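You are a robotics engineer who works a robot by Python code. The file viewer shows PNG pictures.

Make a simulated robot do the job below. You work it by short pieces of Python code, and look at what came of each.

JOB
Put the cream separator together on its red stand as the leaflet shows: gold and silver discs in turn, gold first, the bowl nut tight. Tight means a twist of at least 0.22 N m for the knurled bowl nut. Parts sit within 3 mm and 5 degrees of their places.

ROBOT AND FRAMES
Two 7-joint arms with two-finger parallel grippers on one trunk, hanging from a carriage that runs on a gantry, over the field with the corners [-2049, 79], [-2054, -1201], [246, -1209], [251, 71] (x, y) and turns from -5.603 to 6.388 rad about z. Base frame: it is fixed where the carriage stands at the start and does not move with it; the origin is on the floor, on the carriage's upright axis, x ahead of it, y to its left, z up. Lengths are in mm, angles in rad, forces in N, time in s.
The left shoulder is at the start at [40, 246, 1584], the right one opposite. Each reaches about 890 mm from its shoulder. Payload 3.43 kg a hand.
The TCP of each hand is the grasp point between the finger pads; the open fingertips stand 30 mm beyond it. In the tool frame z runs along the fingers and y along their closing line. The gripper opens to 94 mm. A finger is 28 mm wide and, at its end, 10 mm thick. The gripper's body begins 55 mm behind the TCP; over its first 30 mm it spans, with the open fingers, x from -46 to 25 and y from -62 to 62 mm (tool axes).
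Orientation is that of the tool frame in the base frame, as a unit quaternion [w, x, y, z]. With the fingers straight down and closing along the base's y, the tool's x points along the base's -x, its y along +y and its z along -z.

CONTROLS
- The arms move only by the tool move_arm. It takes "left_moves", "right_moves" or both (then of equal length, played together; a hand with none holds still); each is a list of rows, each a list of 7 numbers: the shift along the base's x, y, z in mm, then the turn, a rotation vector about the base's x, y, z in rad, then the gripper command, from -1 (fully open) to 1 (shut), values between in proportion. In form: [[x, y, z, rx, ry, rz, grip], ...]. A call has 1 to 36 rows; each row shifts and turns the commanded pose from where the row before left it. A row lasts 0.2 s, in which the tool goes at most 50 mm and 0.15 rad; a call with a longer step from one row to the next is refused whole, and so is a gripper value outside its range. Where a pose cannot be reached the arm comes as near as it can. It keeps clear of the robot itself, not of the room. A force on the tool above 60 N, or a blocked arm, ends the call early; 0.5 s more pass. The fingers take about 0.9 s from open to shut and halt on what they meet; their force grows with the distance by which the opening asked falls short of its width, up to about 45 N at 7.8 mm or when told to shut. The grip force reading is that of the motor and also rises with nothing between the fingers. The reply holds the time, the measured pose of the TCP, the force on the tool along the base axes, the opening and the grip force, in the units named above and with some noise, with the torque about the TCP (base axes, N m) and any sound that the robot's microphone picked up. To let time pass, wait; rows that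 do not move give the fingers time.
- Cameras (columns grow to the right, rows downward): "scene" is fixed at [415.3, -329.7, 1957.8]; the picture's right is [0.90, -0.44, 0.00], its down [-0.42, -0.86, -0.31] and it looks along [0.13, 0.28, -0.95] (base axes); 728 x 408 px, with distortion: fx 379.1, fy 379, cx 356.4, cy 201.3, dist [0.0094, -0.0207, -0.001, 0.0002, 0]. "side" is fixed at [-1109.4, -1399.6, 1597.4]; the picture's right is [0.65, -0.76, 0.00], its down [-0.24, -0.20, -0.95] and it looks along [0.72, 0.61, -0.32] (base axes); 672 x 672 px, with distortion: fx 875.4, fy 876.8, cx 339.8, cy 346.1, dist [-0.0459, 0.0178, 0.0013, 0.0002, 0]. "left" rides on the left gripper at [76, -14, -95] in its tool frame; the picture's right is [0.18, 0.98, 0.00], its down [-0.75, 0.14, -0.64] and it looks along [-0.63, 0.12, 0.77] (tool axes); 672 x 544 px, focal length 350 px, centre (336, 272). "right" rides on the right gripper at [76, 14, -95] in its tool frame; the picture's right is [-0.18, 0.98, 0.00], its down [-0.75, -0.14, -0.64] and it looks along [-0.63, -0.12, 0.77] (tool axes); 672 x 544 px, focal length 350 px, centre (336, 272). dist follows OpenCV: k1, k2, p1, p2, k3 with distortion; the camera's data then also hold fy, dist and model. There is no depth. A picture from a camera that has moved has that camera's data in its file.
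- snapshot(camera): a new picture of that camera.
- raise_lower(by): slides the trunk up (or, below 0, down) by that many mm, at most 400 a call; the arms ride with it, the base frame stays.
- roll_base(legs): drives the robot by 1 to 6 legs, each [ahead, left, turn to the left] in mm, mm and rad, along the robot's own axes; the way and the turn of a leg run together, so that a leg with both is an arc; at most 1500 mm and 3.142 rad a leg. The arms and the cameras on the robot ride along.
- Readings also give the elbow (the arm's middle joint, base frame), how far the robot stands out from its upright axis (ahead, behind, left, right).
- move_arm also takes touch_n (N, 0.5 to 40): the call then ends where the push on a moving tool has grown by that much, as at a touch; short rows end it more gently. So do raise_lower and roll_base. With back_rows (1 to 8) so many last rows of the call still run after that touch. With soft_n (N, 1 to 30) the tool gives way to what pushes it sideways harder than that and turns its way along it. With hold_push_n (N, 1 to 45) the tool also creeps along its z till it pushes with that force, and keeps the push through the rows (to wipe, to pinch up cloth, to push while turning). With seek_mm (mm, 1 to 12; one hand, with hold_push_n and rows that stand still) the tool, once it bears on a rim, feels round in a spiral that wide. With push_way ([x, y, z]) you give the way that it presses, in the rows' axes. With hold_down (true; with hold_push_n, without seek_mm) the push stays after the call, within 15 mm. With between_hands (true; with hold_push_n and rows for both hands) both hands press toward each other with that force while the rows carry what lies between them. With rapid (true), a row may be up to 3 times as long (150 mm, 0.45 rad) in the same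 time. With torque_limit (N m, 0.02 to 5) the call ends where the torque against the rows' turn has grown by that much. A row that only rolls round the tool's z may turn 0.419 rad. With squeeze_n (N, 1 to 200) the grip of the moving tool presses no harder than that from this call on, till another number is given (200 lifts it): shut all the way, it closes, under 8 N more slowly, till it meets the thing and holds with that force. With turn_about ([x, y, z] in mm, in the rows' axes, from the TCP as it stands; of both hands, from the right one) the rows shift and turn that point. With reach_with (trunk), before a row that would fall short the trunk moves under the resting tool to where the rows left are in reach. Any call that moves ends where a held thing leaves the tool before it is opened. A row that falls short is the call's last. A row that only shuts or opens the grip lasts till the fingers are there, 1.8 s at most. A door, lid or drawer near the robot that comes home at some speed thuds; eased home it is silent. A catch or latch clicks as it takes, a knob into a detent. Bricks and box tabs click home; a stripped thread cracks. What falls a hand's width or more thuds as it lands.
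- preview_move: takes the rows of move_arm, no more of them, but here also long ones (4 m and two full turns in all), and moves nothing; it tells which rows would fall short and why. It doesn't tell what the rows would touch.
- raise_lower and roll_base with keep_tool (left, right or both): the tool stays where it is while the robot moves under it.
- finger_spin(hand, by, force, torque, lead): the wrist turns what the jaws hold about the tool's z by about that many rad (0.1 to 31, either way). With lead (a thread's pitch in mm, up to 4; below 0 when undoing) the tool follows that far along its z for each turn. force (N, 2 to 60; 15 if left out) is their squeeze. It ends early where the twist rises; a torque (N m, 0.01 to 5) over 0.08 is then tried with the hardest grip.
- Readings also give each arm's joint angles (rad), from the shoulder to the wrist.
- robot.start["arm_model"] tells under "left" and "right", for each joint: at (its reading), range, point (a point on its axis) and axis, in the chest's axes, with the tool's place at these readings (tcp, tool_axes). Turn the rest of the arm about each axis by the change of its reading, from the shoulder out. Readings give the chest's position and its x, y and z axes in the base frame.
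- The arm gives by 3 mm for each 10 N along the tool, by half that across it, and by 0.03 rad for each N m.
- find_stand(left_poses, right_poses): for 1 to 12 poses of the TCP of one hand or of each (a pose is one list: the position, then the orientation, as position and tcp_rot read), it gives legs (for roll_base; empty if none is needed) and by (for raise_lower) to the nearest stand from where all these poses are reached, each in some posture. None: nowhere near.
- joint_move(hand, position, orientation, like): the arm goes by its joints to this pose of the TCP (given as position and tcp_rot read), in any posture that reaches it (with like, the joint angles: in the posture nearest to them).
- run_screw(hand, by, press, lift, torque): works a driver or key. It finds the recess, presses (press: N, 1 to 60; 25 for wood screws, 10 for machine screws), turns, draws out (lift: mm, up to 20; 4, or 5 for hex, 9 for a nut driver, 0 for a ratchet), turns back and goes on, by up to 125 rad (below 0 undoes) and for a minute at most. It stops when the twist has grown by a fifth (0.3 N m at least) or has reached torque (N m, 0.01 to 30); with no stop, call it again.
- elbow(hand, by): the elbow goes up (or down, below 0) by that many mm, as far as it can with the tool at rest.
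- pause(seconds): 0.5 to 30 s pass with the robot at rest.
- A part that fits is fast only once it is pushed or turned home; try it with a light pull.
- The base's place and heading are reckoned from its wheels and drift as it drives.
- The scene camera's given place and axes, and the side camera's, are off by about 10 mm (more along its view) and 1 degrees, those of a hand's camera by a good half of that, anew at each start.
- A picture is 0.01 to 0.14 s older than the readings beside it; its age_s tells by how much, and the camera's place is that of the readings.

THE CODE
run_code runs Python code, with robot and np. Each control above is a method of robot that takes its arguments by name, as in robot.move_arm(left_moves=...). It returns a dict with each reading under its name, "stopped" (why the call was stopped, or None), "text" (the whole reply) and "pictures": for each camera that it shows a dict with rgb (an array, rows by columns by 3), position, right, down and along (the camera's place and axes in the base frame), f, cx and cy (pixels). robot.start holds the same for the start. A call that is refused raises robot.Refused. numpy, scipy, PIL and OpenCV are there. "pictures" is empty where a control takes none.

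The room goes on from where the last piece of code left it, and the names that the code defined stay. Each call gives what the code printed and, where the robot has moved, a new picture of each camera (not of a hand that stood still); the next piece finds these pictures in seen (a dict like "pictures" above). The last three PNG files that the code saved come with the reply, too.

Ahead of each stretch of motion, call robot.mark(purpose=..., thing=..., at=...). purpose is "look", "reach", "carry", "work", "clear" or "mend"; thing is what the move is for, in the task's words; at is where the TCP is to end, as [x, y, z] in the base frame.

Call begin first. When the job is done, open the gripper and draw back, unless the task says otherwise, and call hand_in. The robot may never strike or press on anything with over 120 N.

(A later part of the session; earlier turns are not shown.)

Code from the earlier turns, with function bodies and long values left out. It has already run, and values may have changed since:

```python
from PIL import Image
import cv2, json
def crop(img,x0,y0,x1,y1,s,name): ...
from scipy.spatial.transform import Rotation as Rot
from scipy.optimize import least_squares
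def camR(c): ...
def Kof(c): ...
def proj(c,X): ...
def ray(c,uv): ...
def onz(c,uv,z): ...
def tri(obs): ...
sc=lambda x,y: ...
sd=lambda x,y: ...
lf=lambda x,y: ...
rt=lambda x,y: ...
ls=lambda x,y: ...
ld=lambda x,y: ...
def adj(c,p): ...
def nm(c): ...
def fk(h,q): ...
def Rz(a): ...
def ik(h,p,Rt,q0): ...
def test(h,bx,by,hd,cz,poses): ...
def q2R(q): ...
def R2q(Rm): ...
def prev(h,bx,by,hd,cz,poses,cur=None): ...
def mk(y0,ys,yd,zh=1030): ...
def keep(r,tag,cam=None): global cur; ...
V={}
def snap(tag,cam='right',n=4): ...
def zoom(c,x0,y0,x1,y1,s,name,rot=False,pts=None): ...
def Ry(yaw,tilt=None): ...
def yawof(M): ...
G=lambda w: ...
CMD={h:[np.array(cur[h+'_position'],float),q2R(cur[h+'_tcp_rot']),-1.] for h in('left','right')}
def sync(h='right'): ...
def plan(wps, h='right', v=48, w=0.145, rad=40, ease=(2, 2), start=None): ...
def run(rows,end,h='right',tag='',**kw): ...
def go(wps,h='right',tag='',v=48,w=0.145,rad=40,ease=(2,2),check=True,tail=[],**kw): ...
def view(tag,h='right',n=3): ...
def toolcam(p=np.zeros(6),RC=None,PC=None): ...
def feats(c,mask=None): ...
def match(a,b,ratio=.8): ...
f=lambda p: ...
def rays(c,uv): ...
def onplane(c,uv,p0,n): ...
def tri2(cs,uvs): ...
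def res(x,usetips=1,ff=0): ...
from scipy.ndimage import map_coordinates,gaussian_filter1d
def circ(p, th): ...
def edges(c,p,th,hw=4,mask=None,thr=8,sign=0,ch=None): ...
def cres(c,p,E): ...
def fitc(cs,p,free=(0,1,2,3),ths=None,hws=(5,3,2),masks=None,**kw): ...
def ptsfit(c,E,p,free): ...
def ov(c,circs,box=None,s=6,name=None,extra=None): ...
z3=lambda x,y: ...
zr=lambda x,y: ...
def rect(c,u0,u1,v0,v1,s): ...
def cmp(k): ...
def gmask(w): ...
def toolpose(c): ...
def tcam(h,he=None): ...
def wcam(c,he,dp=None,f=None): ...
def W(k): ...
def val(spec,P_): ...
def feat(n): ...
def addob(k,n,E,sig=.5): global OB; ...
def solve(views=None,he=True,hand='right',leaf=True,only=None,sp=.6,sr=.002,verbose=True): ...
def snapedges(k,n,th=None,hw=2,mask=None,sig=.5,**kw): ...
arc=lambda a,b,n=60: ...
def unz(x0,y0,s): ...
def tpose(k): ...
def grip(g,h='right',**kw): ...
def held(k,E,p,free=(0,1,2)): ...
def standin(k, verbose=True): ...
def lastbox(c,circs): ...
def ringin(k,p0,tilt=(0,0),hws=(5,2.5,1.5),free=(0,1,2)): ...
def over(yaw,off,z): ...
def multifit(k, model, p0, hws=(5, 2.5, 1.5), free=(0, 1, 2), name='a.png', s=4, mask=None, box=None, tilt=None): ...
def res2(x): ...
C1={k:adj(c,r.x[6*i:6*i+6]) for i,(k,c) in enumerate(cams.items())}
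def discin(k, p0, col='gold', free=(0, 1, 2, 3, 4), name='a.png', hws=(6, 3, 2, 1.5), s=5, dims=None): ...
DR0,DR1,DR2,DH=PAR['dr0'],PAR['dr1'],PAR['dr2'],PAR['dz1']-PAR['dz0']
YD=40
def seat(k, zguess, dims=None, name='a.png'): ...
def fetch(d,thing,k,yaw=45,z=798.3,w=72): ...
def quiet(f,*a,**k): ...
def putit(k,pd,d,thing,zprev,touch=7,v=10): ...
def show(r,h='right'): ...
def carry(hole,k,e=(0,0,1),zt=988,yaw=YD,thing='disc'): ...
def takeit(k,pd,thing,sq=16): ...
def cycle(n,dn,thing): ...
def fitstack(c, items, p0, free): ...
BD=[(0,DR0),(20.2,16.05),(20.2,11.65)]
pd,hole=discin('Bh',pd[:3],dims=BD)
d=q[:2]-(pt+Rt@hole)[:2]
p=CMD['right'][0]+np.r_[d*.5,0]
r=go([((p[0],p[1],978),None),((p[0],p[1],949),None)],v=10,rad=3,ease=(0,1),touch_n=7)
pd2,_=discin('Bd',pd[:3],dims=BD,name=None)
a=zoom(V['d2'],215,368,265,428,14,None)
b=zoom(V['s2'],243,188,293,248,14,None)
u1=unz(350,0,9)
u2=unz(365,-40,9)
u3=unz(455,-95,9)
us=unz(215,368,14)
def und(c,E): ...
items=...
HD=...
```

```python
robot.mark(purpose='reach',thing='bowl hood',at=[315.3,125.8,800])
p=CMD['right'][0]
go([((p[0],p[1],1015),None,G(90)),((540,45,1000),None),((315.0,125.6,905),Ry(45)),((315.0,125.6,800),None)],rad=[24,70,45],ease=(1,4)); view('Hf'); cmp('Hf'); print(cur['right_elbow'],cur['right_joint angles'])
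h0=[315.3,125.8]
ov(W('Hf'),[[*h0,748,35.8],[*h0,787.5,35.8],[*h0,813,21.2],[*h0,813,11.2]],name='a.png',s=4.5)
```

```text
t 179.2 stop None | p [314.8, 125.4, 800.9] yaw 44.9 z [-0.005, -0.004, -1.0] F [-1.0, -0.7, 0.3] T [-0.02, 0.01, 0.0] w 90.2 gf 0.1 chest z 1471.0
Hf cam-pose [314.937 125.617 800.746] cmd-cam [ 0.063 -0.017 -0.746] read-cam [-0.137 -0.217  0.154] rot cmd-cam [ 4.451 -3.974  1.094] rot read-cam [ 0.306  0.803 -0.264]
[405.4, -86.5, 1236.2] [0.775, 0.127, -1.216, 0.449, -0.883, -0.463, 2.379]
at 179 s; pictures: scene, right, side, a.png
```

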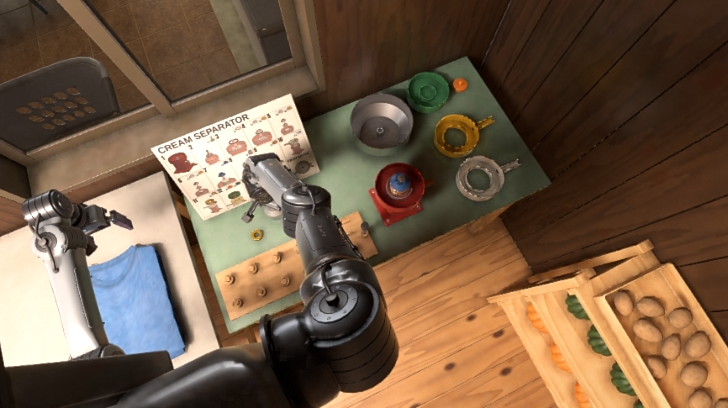

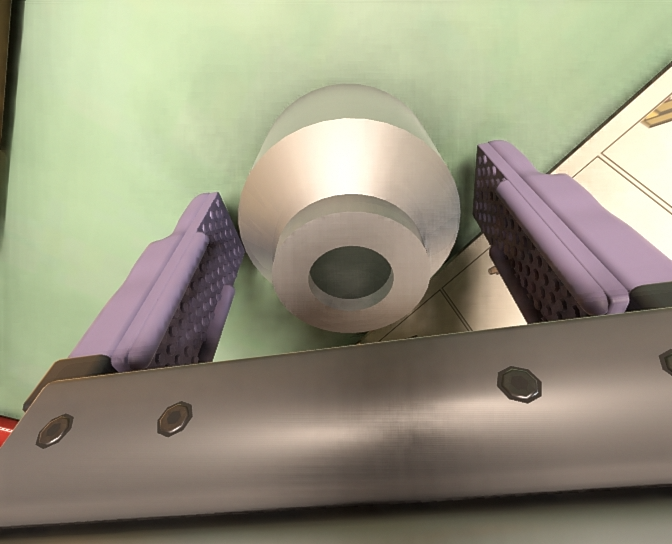

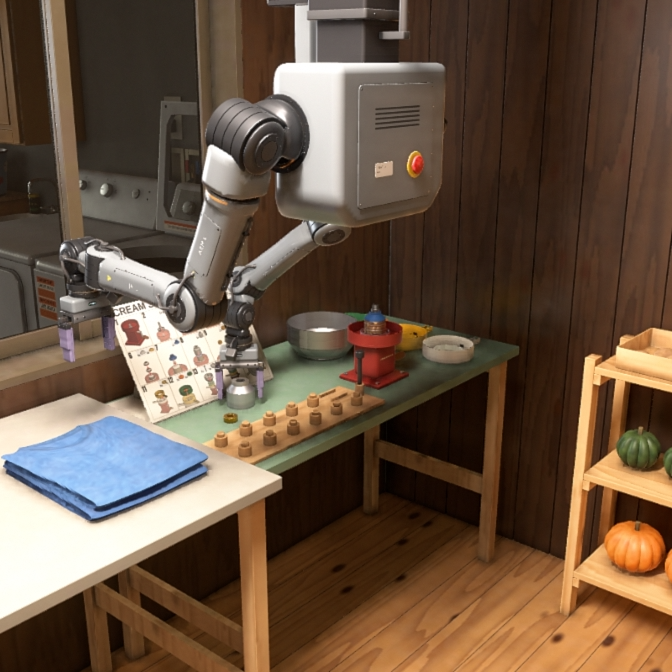

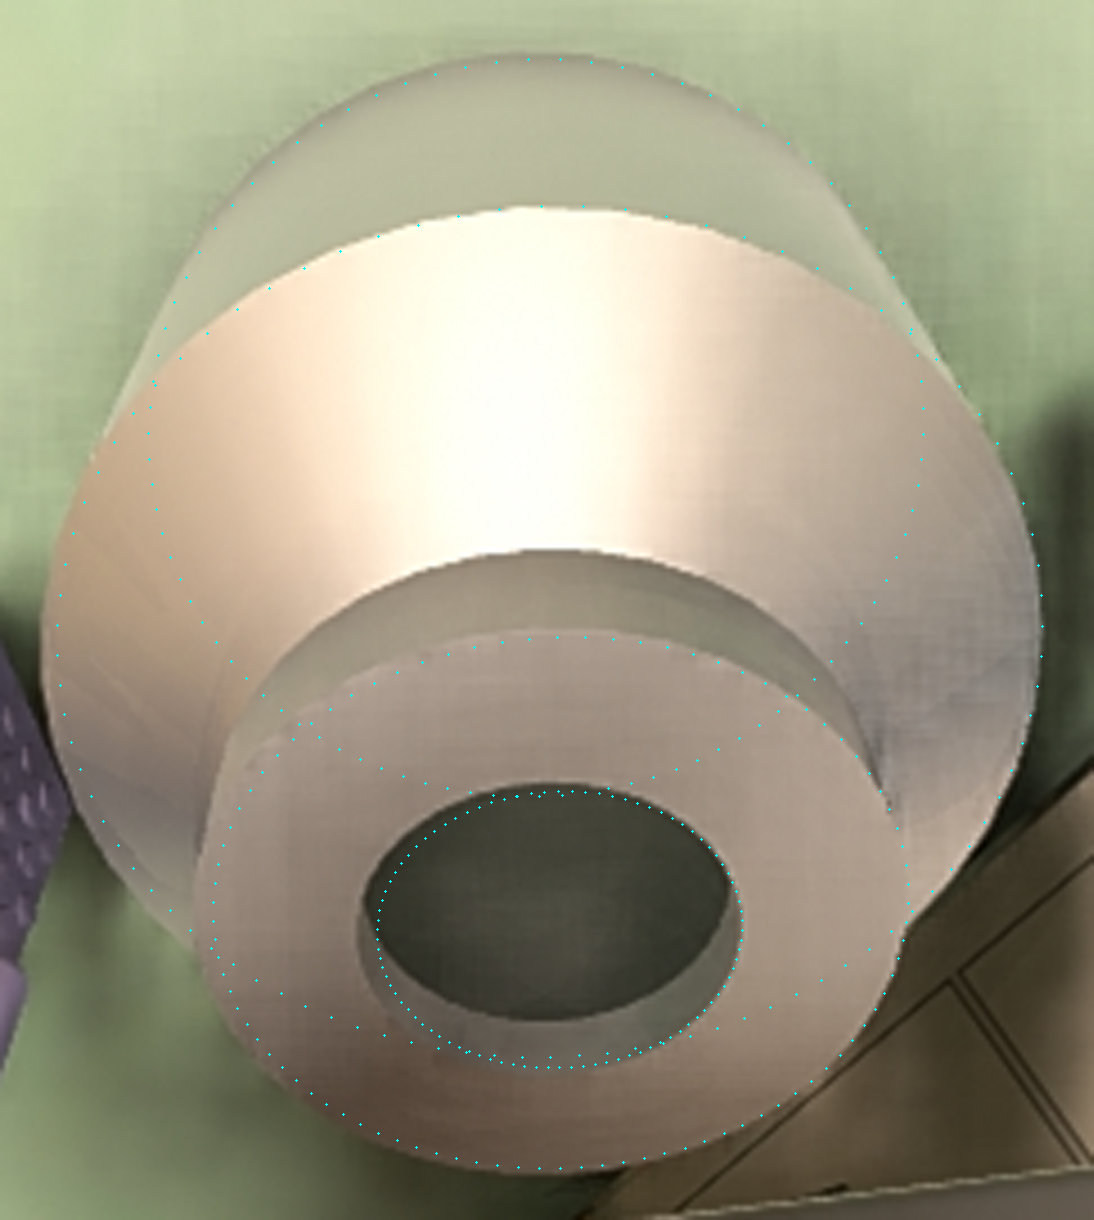

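```python
h0=[315.3,125.8]; cs=[[*h0,748,35.8],[*h0,787.5,35.8],[*h0,813,21.2],[*h0,813,11.2]]
u=unz(*lastbox(W('Hf'),cs),4.5); c=W('Hf')
it2=[(c,u((545,53),(330,115),(740,103),(215,215)),'z0','r1'),(c,u((550,206),(270,280),(100,440),(42,640),(110,865),(850,287),(1040,630),(985,835)),'z1','r1'),(c,u((555,548),(360,598),(750,600),(860,730)),'z2','r2'),
(c,u((555,628),(330,692),(193,900),(290,1095),(545,1175),(820,1082),(790,690)),'z3','r2'),(c,u((555,783),(357,930),(550,1068),(742,925),(420,820),(690,822)),'z3','r3')]
HD=fitstack(None,items+it2,dict(HD,z2=805),['x','y','z0','z1','z2','z3','r1','r2','r3'])
grip(1,squeeze_n=22); view('Hg')
HM=[(0,HD['r1']),(HD['z3']-HD['z1'],HD['r2']),(HD['z3']-HD['z1'],HD['r3'])]
pt,Rt=tpose('Hf'); pd,hole=discin('Hg',Rt.T@(np.array([HD['x'],HD['y'],HD['z1']])-pt),dims=HM,s=4)
```

```text
{'x': 315.2, 'y': 125.0, 'z0': 748.8, 'z1': 789.3, 'z3': 813.6, 'r1': 35.9, 'r2': 21.6, 'r3': 11.7, 'z2': 804.7} rms 0.64
t 180.5 stop None | p [315.0, 125.3, 800.8] yaw 44.9 z [-0.005, -0.004, -1.0] F [0.2, 0.5, 0.0] T [0.04, 0.03, -0.03] w 70.3 gf 21.5 chest z 1471.0
Hg disc in tool [ 0.168 -0.343 11.664 -0.    -0.009] hole [  0.392  -0.353 -12.638] n [41, 97, 89] res [0.04, -0.06, 0.14] med 0.13
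at 181 s; pictures: scene, right, side, a.png
```

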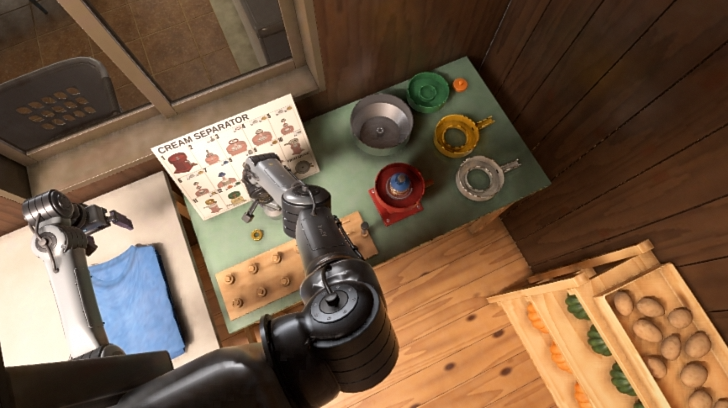

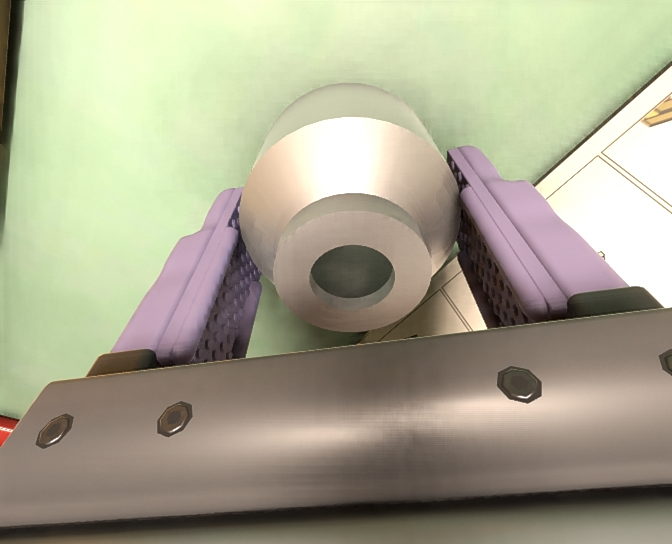

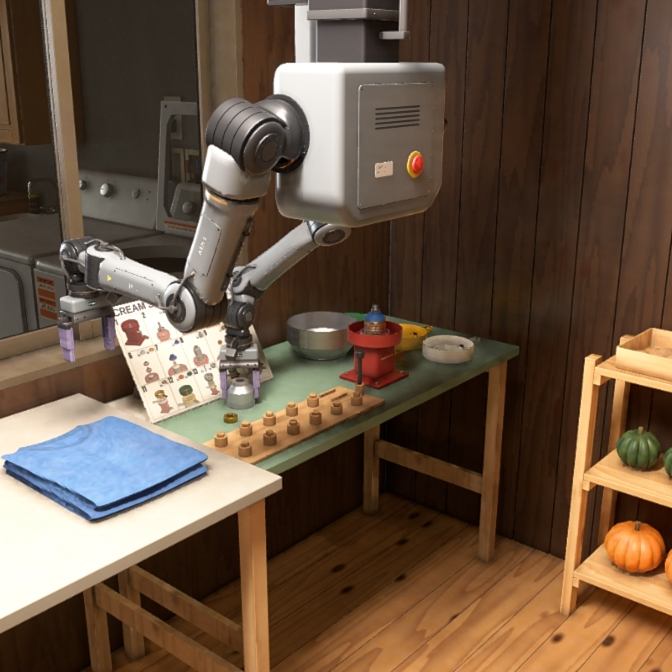

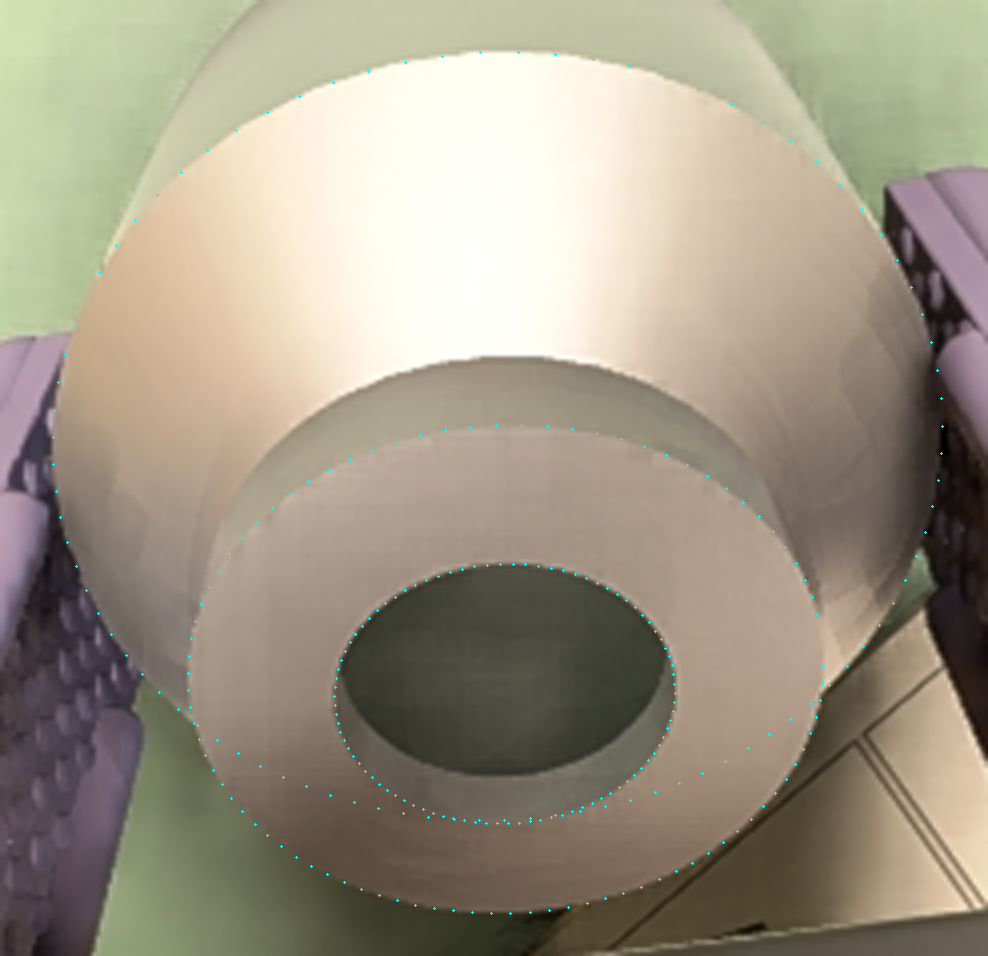

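```python
p=CMD['right'][0]; tgt=over(YD,(0.2,-.35),988)+[-.3,.4,0]
robot.mark(purpose='carry',thing='bowl hood',at=over(YD,(0.2,-.35),933.5).tolist())
go([(p+[5,-5,100],None),((520,50,1035),Ry(YD)),((tgt[0],tgt[1],1042),None),(tgt,None)],rad=[50,70,20],v=47,ease=(3,4)); view('Hh'); cmp('Hh'); print(cur['right_elbow'],cur['right_joint angles'])
pd,hole=discin('Hh',pd[:3],dims=HM,s=4); q=standin('Hh'); pt,Rt=tpose('Hh'); d=q[:2]-(pt+Rt@hole)[:2]; print(d)
```

```text
t 184.2 stop None | p [691.4, -15.8, 990.3] yaw 39.9 z [-0.003, -0.003, -1.0] F [-0.1, 0.5, -1.4] T [0.01, -0.04, 0.02] w 70.2 gf 21.8 chest z 1471.5
Hh cam-pose [691.118 -15.337 990.002] cmd-cam [-0.185  1.125 -2.002] read-cam [ 0.282 -0.463  0.298] rot cmd-cam [ 3.336 -2.782  3.108] rot read-cam [0.09  0.295 0.979]
[720.9, -260.0, 1395.5] [0.62, 1.353, -1.131, 1.529, -1.066, -0.154, 2.557]
Hh disc in tool [ 0.202 -0.383 11.751  0.001 -0.007] hole [  0.374  -0.352 -12.551] n [41, 96, 96] res [0.01, -0.14, 0.23] med 0.20
circle [691.109 -15.233 892.742  75.082] n [69] med 0.09
Hh rim in tool [-0.475  0.16  97.258] pose [691.118 -15.337 990.002] -> true tcp [691.177 -15.061 989.571]
[0.018 0.572]
at 184 s; pictures: scene, right, side, a.png
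```

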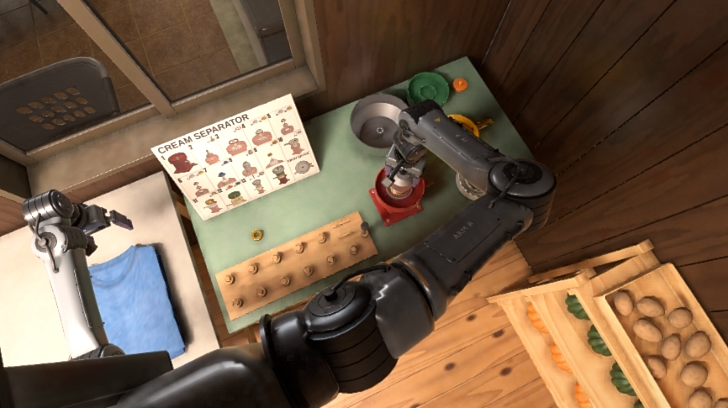

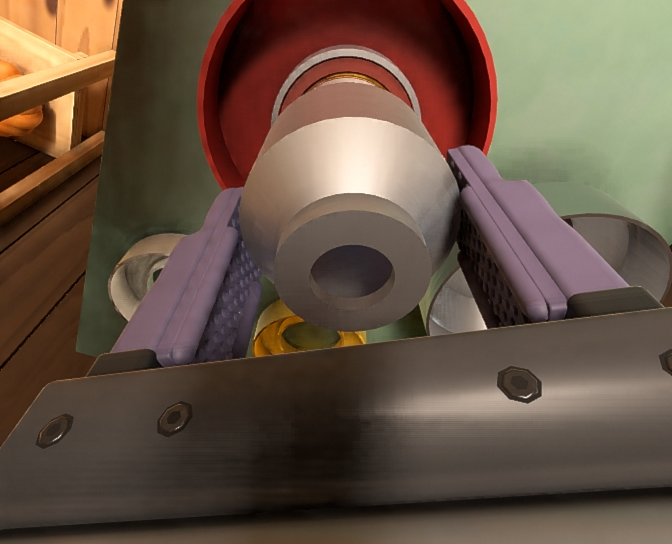

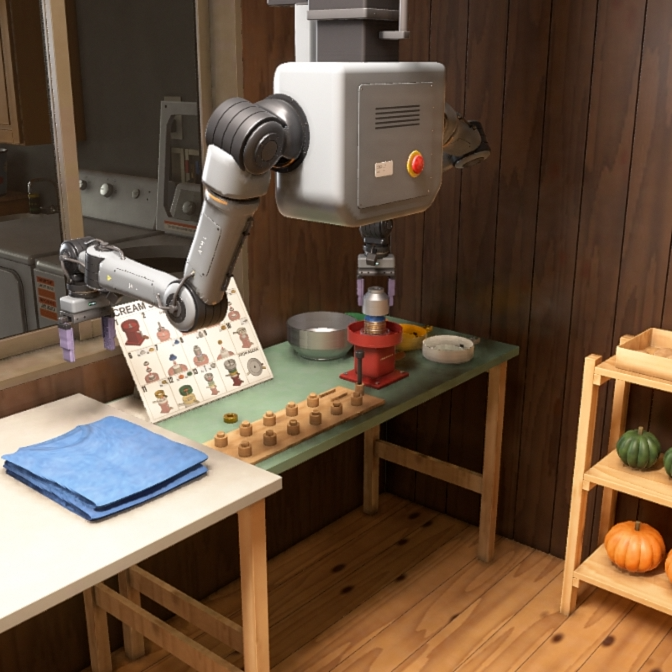

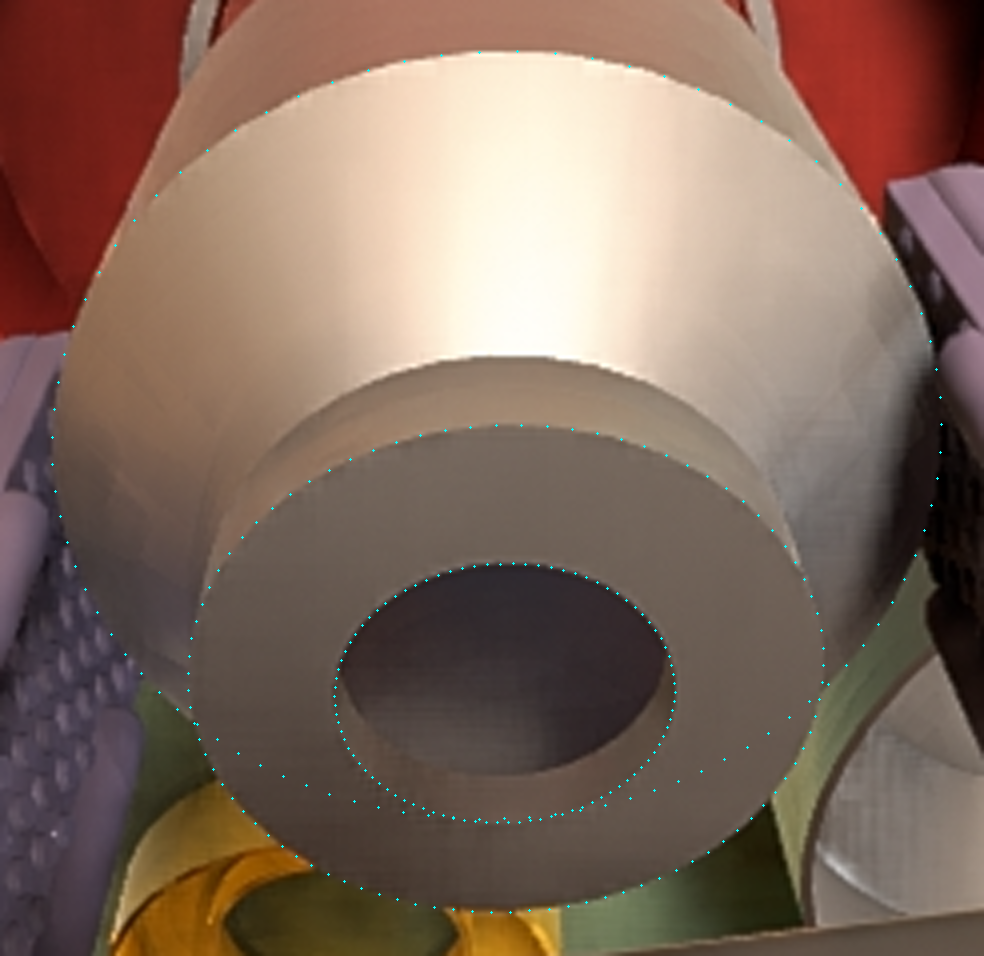

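```python
p=CMD['right'][0]+[0,0.3,0]
r=go([((p[0],p[1],980),None),((p[0],p[1],927),None)],v=10,rad=3,ease=(0,0),touch_n=7); view('Hd'); standin('Hd'); pd2,_=discin('Hd',pd[:3],dims=HM,name=None); zoom(V['Hd'],220,40,480,345,4,'a.png')
```

```text
t 187.2 stop stopped in row 7 (right hand): the force on the tool changed by as much as was asked; the commanded pose now lies on the row's line, as far along as the tool got | p [691.9, -14.3, 933.7] yaw 39.9 z [-0.005, -0.004, -1.0] F [0.2, 0.3, 0.0] T [-0.02, 0.04, 0.02] w 70.2 gf 21.2 chest z 1471.4
circle [691.405 -14.111 891.928  75.082] n [60] med 0.14
Hd rim in tool [-0.149 -0.266 42.041] pose [691.287 -13.886 933.969] -> true tcp [691.05  -14.733 934.352]
Hd disc in tool [ 0.284 -0.337 11.522  0.001 -0.006] hole [  0.435  -0.311 -12.781] n [39, 92, 75] res [0.01, -0.01, 0.13] med 0.18
at 187 s; pictures: scene, right, side, a.png
```

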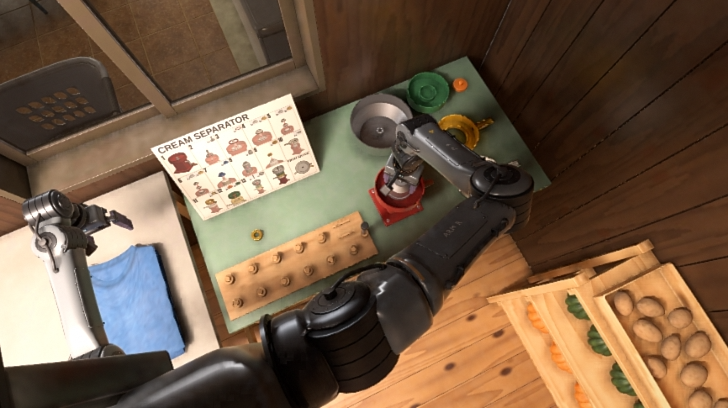

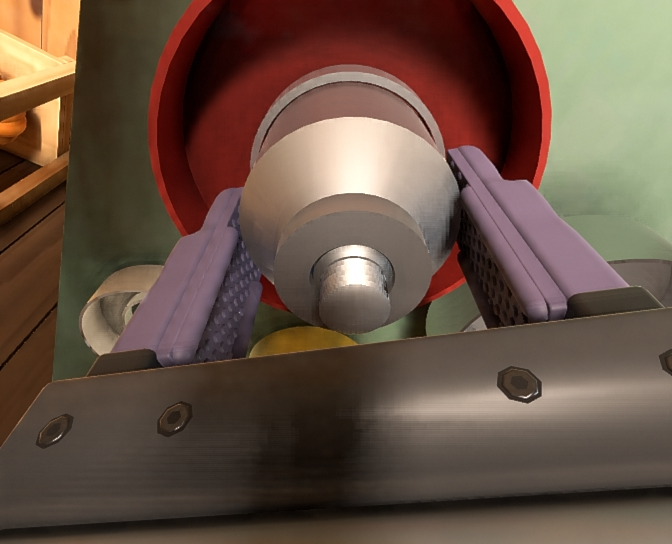

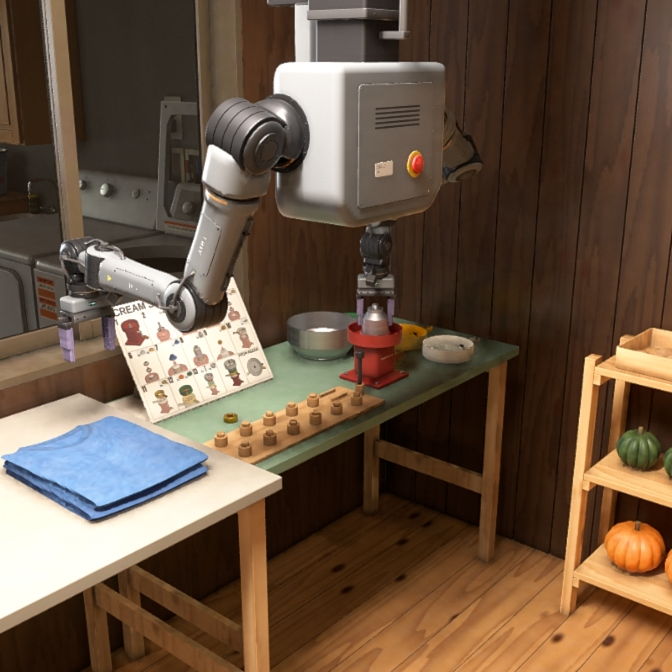

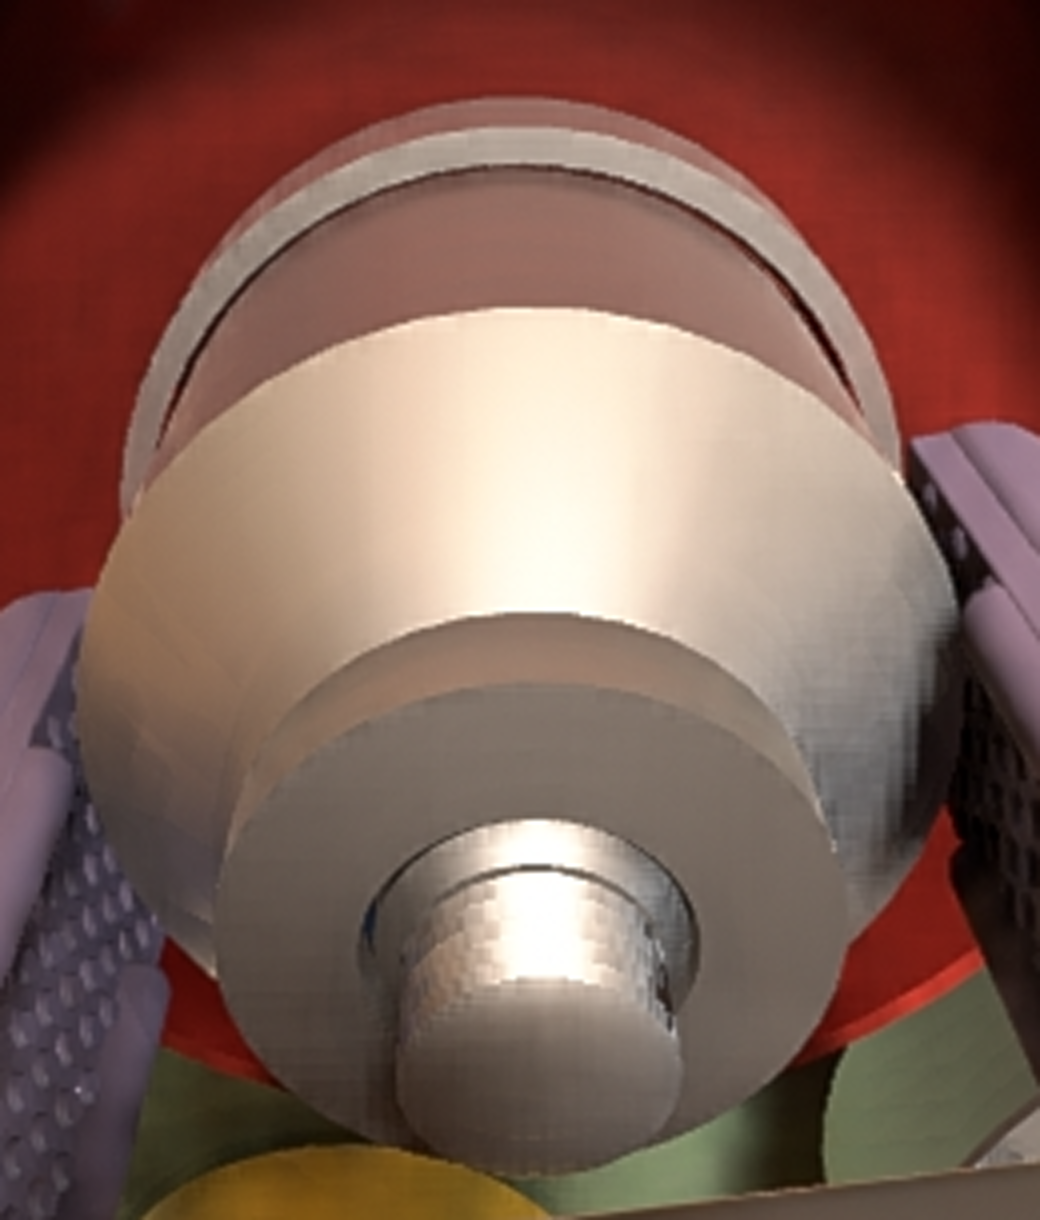

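```python
robot.mark(purpose='clear',thing='bowl hood',at=CMD['right'][0].tolist())
grip(G(86)); view('Ho',n=6); q=standin('Ho'); pd2,hh=discin('Ho',pd2[:3],dims=HM,name=None); pt,Rt=tpose('Ho'); print('hood top',pt+Rt@hh+feat('srimo')[:3]-q[:3])
a=zoom(V['Ho'],305,235,405,345,8,None); b=zoom(V['D6o'],305,245,405,355,8,None); Image.fromarray(np.hstack([a,b])).save('a.png')
c=W('Ho'); ax=(pt+Rt@hh)[:2]; u=unz(220,40,4)
for n_,E in [('thread foot',u((535,868),(450,895),(620,895))),('thread top',u((540,980),(440,1010),(640,1010),(398,1070),(680,1070))),('far',u((540,1175),(450,1150),(630,1150)))]:
    print(n_,ptsfit(c,E,[*ax,955,8.8],(2,3)))
# unwrap the thread
for k in ('Ho','D6o'):
    c=W(k); q=quiet(standin,k); y=yawof(tpose(k)[1])+180
    zz,aa=np.meshgrid(np.arange(960,943,-.025),np.radians(np.arange(y-80,y+80,.25)),indexing='ij'); X=np.stack([q[0]+8.9*np.cos(aa),q[1]+8.9*np.sin(aa),zz],-1)
    uv=proj(c,X.reshape(-1,3)).reshape(zz.shape+(2,)).astype(np.float32); V[k]['un']=cv2.remap(c['rgb'],uv[...,0],uv[...,1],cv2.INTER_CUBIC)
Image.fromarray(np.hstack([V[k]['un'] for k in('Ho','D6o')])).save('b.png')
```

```text
t 188.0 stop None | p [691.9, -14.3, 933.6] yaw 39.9 z [-0.005, -0.004, -1.0] F [-0.2, 0.2, 0.2] T [0.0, 0.0, 0.0] w 86.3 gf 0.0 chest z 1471.5
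circle [691.362 -14.07  891.925  75.082] n [65] med 0.13
Ho rim in tool [-0.143 -0.2   41.995] pose [691.29  -13.891 933.92 ] -> true tcp [691.096 -14.779 934.306]
Ho disc in tool [ 0.286 -0.283 11.476  0.001 -0.006] hole [  0.436  -0.255 -12.827] n [60, 92, 78] res [0.04, -0.03, 0.15] med 0.20
hood top [690.975 -15.219 947.135]
thread foot [691.169 -14.33  947.397   8.386]
thread top [691.169 -14.33  958.725   8.789]
far [691.169 -14.33  959.071   7.945]
at 188 s; pictures: scene, right, side, a.png, b.png
```

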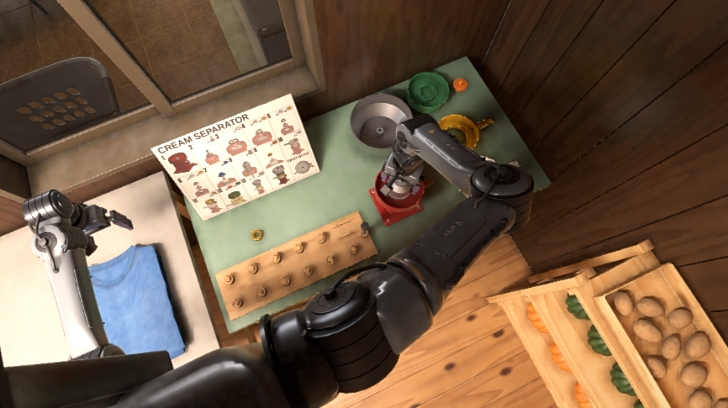

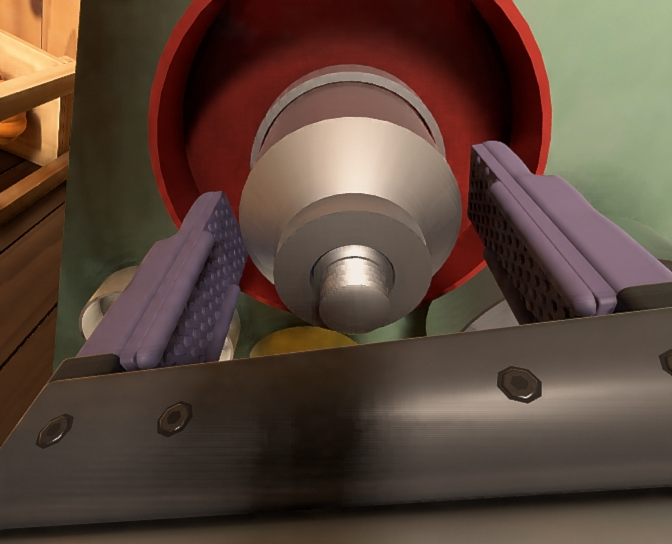

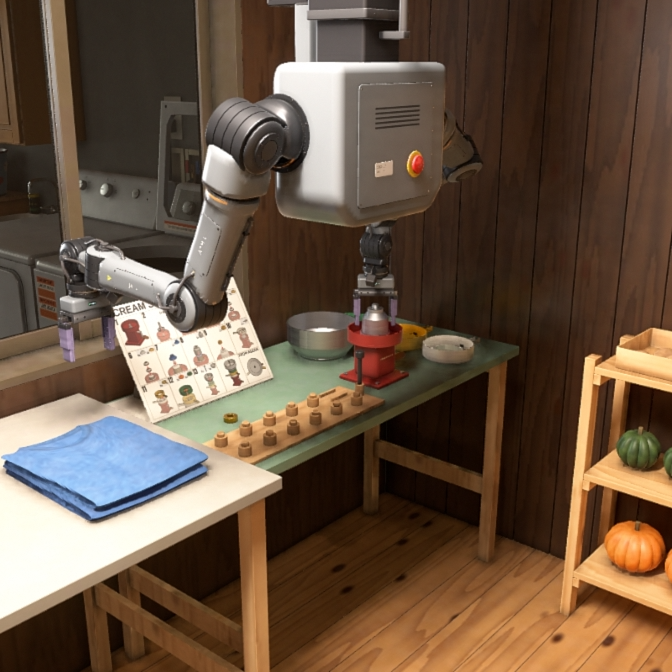

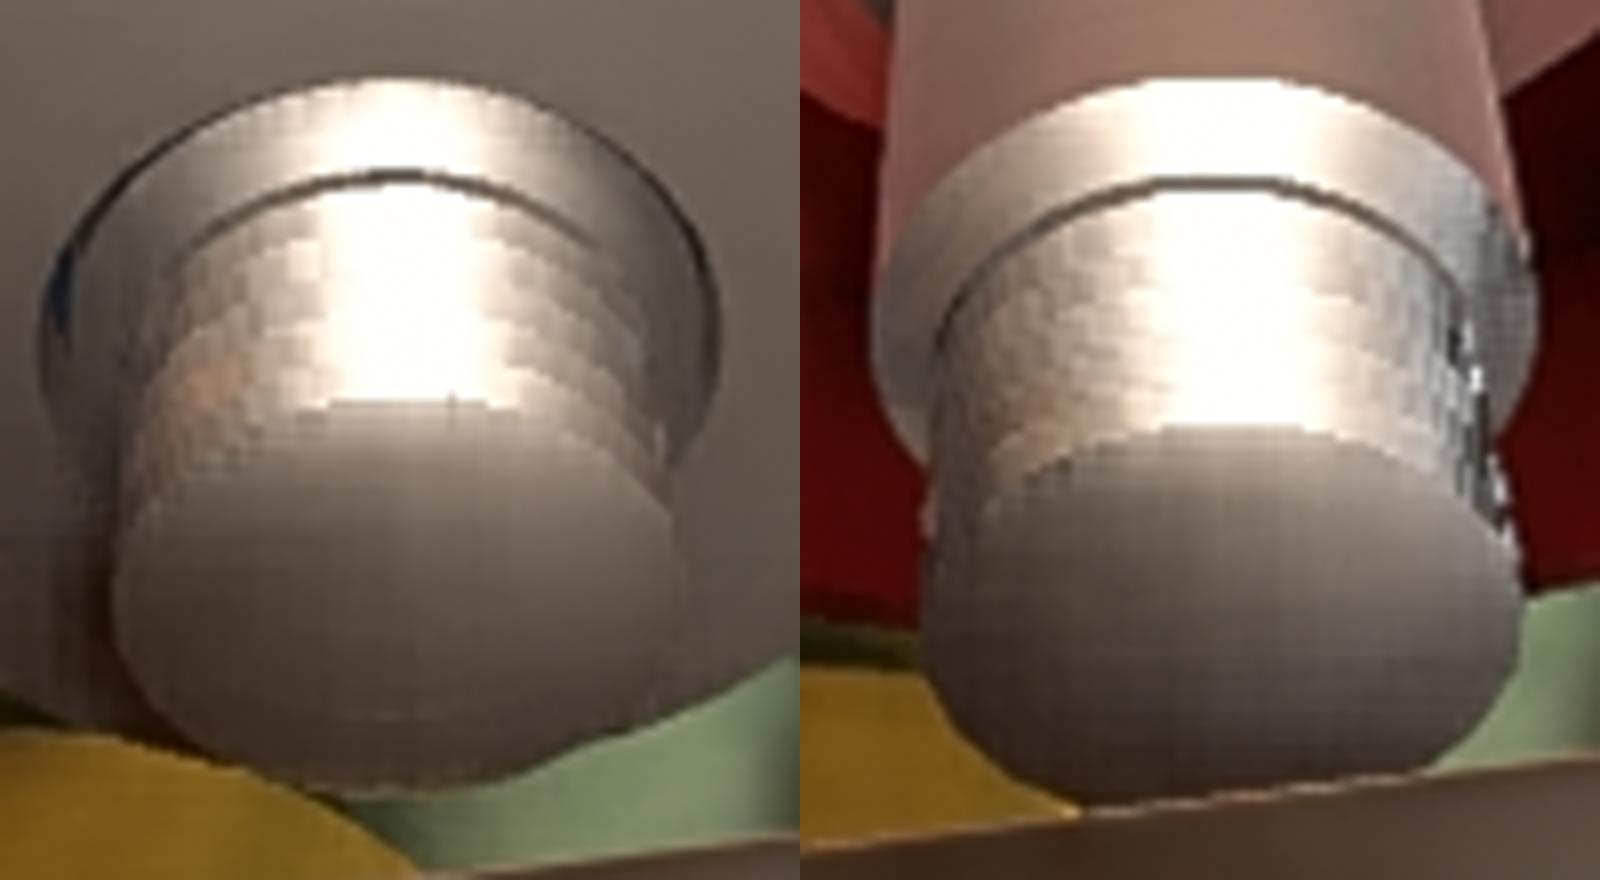

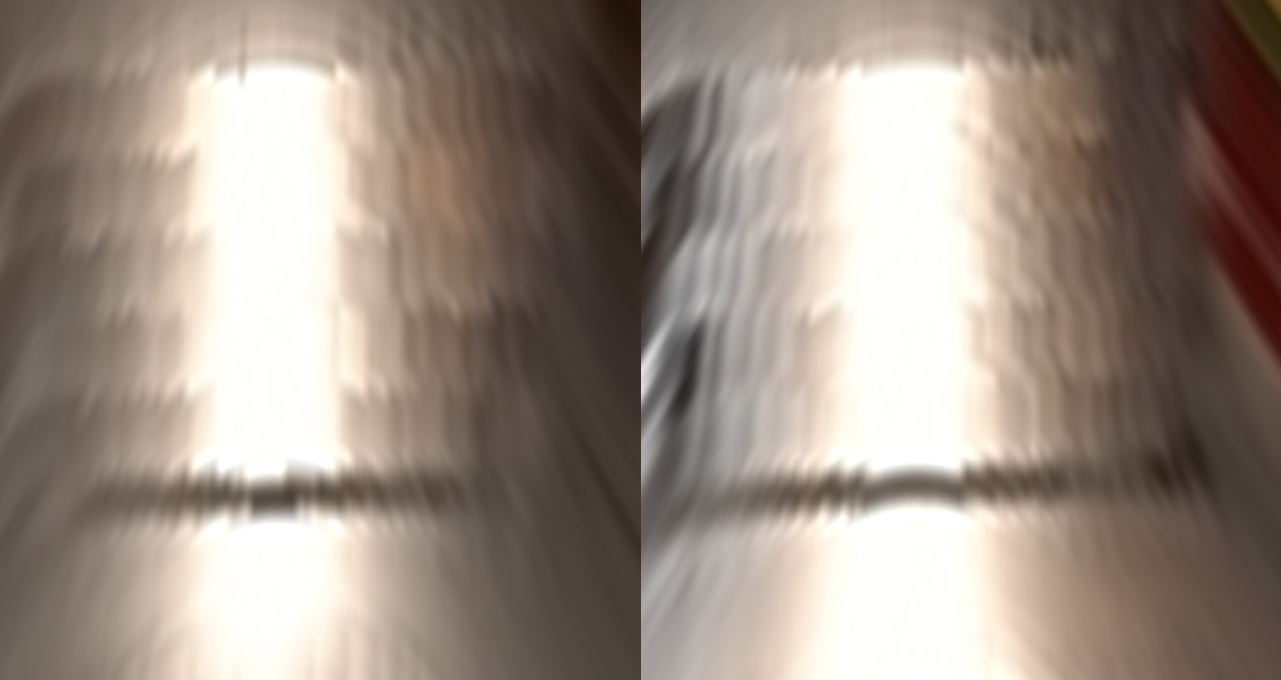

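```python
robot.mark(purpose='reach',thing='bowl nut',at=[225.5,68.8,785])
p=CMD['right'][0]
go([((p[0],p[1],1015),None,G(86)),((540,15,1000),None,G(70)),((225.5,68.8,880),Ry(45),G(54)),((225.5,68.8,803),None)],rad=[22,70,45],ease=(1,4)); view('Nf'); cmp('Nf'); print(cur['right_elbow'],cur['right_joint angles'])
zoom(V['Nf'],290,110,410,240,9,'a.png')
```

```text
t 191.7 stop None | p [225.8, 69.5, 803.0] yaw 45.0 z [-0.001, 0.002, -1.0] F [0.3, -0.5, -0.2] T [-0.01, 0.01, 0.01] w 54.3 gf 0.1 chest z 1472.8
Nf cam-pose [225.513  70.346 802.686] cmd-cam [-0.013 -1.546  0.314] read-cam [ 0.287 -0.846  0.314] rot cmd-cam [-1.767 -1.179 -0.959] rot read-cam [ 0.08  -0.413 -0.466]
[405.7, -121.5, 1210.2] [0.654, 0.124, -1.19, 0.752, -0.892, -0.689, 2.56]
at 192 s; pictures: scene, right, side, a.png
```

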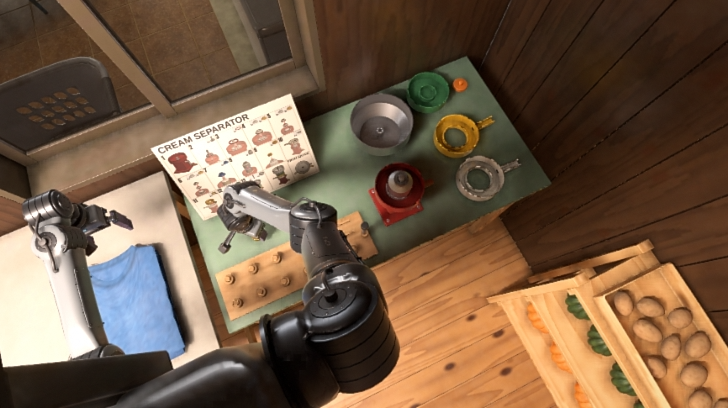

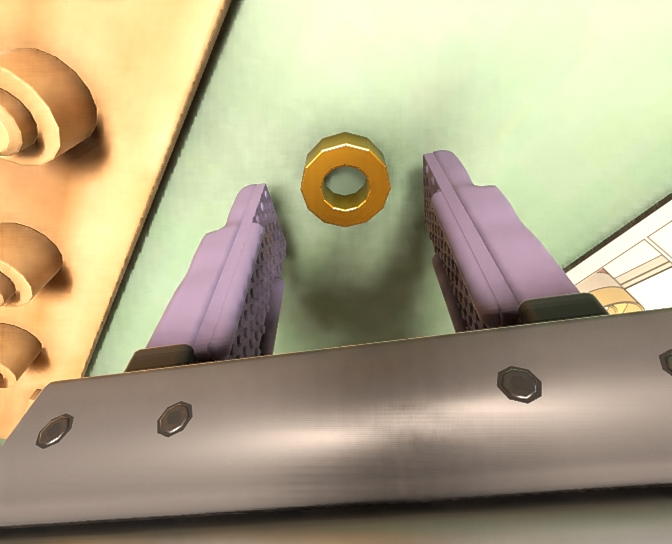

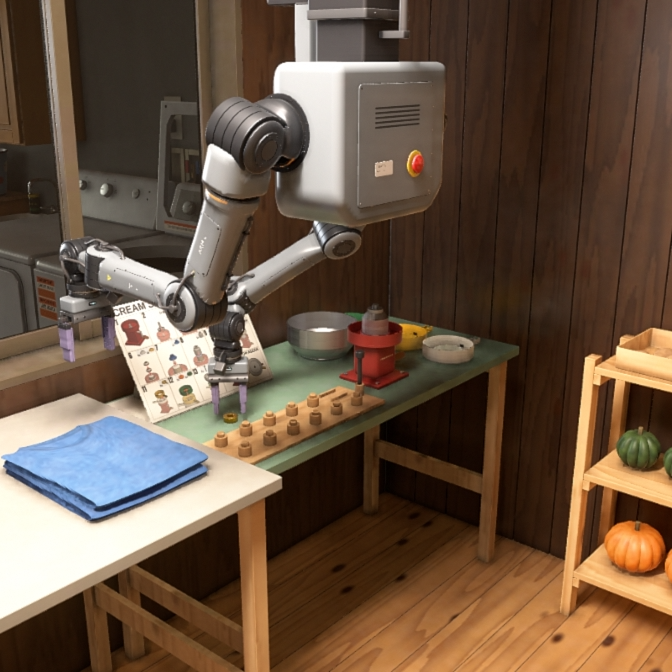

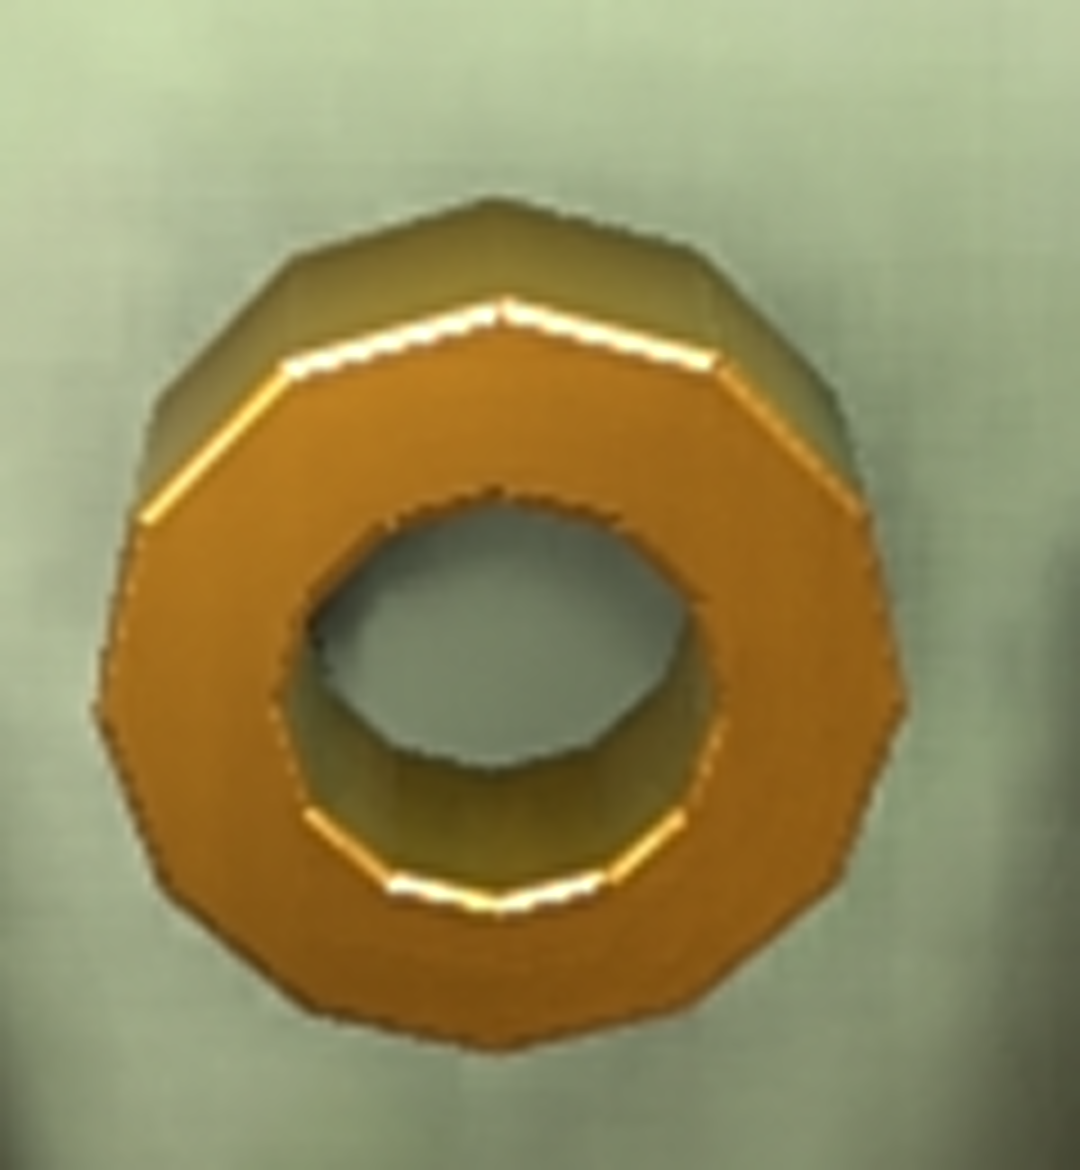

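```python
u=unz(290,110,9); c=W('Nf')
top=np.array(u((503,300),(722,357),(870,512),(908,702),(838,882),(692,1008),(500,1053),(308,1011),(160,884),(95,708),(139,518),(283,366)))
bot=np.array(u((497,196),(698,249),(836,392),(155,405),(293,257)))
def nutv(p,idx,z,r=None): 
    a=p[4]-np.radians(30)*np.array(idx); r=p[3] if r is None else r; return np.c_[p[0]+r*np.cos(a),p[1]+r*np.sin(a),z+0*a]
y0=np.radians(45+180+10)
best=None
for sg in(1,-1):
    f=lambda p:np.r_[(proj(c,nutv(p,sg*np.arange(12),p[2]))-top).ravel(),(proj(c,nutv(p,sg*np.array([0,1,2,10,11]),748.7))-bot).ravel()]
    s=least_squares(f,[225,69,761,18,y0]); print(sg,s.x,np.degrees(s.x[4])%30,np.sqrt(np.mean(s.fun**2)))
    if best is None or s.cost<best.cost: best=s
NU=best.x; pt,Rt=tpose('Nf'); print('in tool',Rt.T@(NU[:3]-pt))
print(ptsfit(c,u((500,497),(280,705),(500,905),(718,700)),[*NU[:3],9.5],(3,)))
```

```text
1 [225.386  69.001 761.268  17.694   3.749] 4.782629431450857 0.23874772361063346
-1 [213.529  60.042 790.284  -2.432   3.869] 11.651015909420181 27.743259218658576
in tool [ 1.059 -0.946 41.416]
[225.386  69.001 761.268   9.595]
at 192 s; pictures: none, as the robot has not moved
```

```python
p=CMD['right'][0]
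go([(p+[-.1,-.6,-17.8],Ry(49.8),G(46))],v=9,ease=(1,2)); view('Nd'); cmp('Nd')
def nutin(k,p0,name='a.png'):
    # 12-gon top face in the tool frame: x,y,z,phase,tx,ty
    c=dict(tcam('right')); c['rgb']=V[k]['rgb']; m=gmask(V[k]['w']); p=np.array(p0,float); img=c['rgb'].astype(float)
    def verts(p,r):
        a=p[3]+np.radians(30)*np.arange(13); return Rot.from_rotvec([p[4],p[5],0]).apply(np.c_[r*np.cos(a),r*np.sin(a),0*a])+p[:3]
    for hw in(5,3,2,1.5):
        L_=[]
        for r_ in(NU[3],9.6):
            U=proj(c,verts(p,r_))
            for i in range(12):
                t=U[i+1]-U[i];t/=np.linalg.norm(t);n=np.array([t[1],-t[0]])
                for fr in((.25,.5,.75) if r_>12 else (.5,)):
                    q=U[i]+fr*(U[i+1]-U[i]); ss=np.arange(-hw-1,hw+1.01,.25); Q=q+ss[:,None]*n
                    if not m[int(q[1]),int(q[0])]: continue
                    pr=np.stack([map_coordinates(img[...,j],[Q[:,1],Q[:,0]],order=1) for j in range(3)],-1); g=np.linalg.norm(gaussian_filter1d(pr,2.5,axis=0,order=1),axis=1)[4:-4]; j=g.argmax()
                    if 0<j<len(g)-1: L_.append((r_,i,q+ss[4+j]*n))
        def f(x):
            q=p.copy();q[:4]=x; U={r_:proj(c,verts(q,r_)) for r_ in(NU[3],9.6)}; o=[]
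            for r_,i,e in L_:
                t=U[r_][i+1]-U[r_][i];t/=np.linalg.norm(t); o.append((e-U[r_][i])@[t[1],-t[0]])
            return np.array(o)
        so=least_squares(f,p[:4],loss='cauchy',f_scale=.6); p[:4]=so.x
    print(k,'nut in tool',p[:3],'phase %.1f'%(np.degrees(p[3])%30),len(L_),'med %.2f'%np.median(np.abs(so.fun)))
    if name:
        U=proj(c,np.vstack([verts(p,NU[3]),verts(p,9.6)])); zoom(c,280,140,420,290,7,name,pts=U)
    return p
pt,Rt=tpose('Nd'); pn=nutin('Nd',[*(Rt.T@(NU[:3]-pt)),np.radians(15),0,0])
```

```text
t 193.0 stop None | p [224.2, 69.7, 785.6] yaw 49.4 z [-0.002, -0.001, -1.0] F [-0.3, 0.1, -0.5] T [0.0, 0.01, 0.0] w 46.2 gf 0.0 chest z 1472.8
Nd cam-pose [224.06   70.205 785.096] cmd-cam [ 1.34  -2.005  0.104] read-cam [ 0.14  -0.505  0.504] rot cmd-cam [-0.258 -1.523  5.094] rot read-cam [-1.1    0.295 -1.22 ]
Nd nut in tool [-0.385 -2.121 25.047] phase 14.3 45 med 0.34
at 193 s; pictures: scene, right, side, a.png
```

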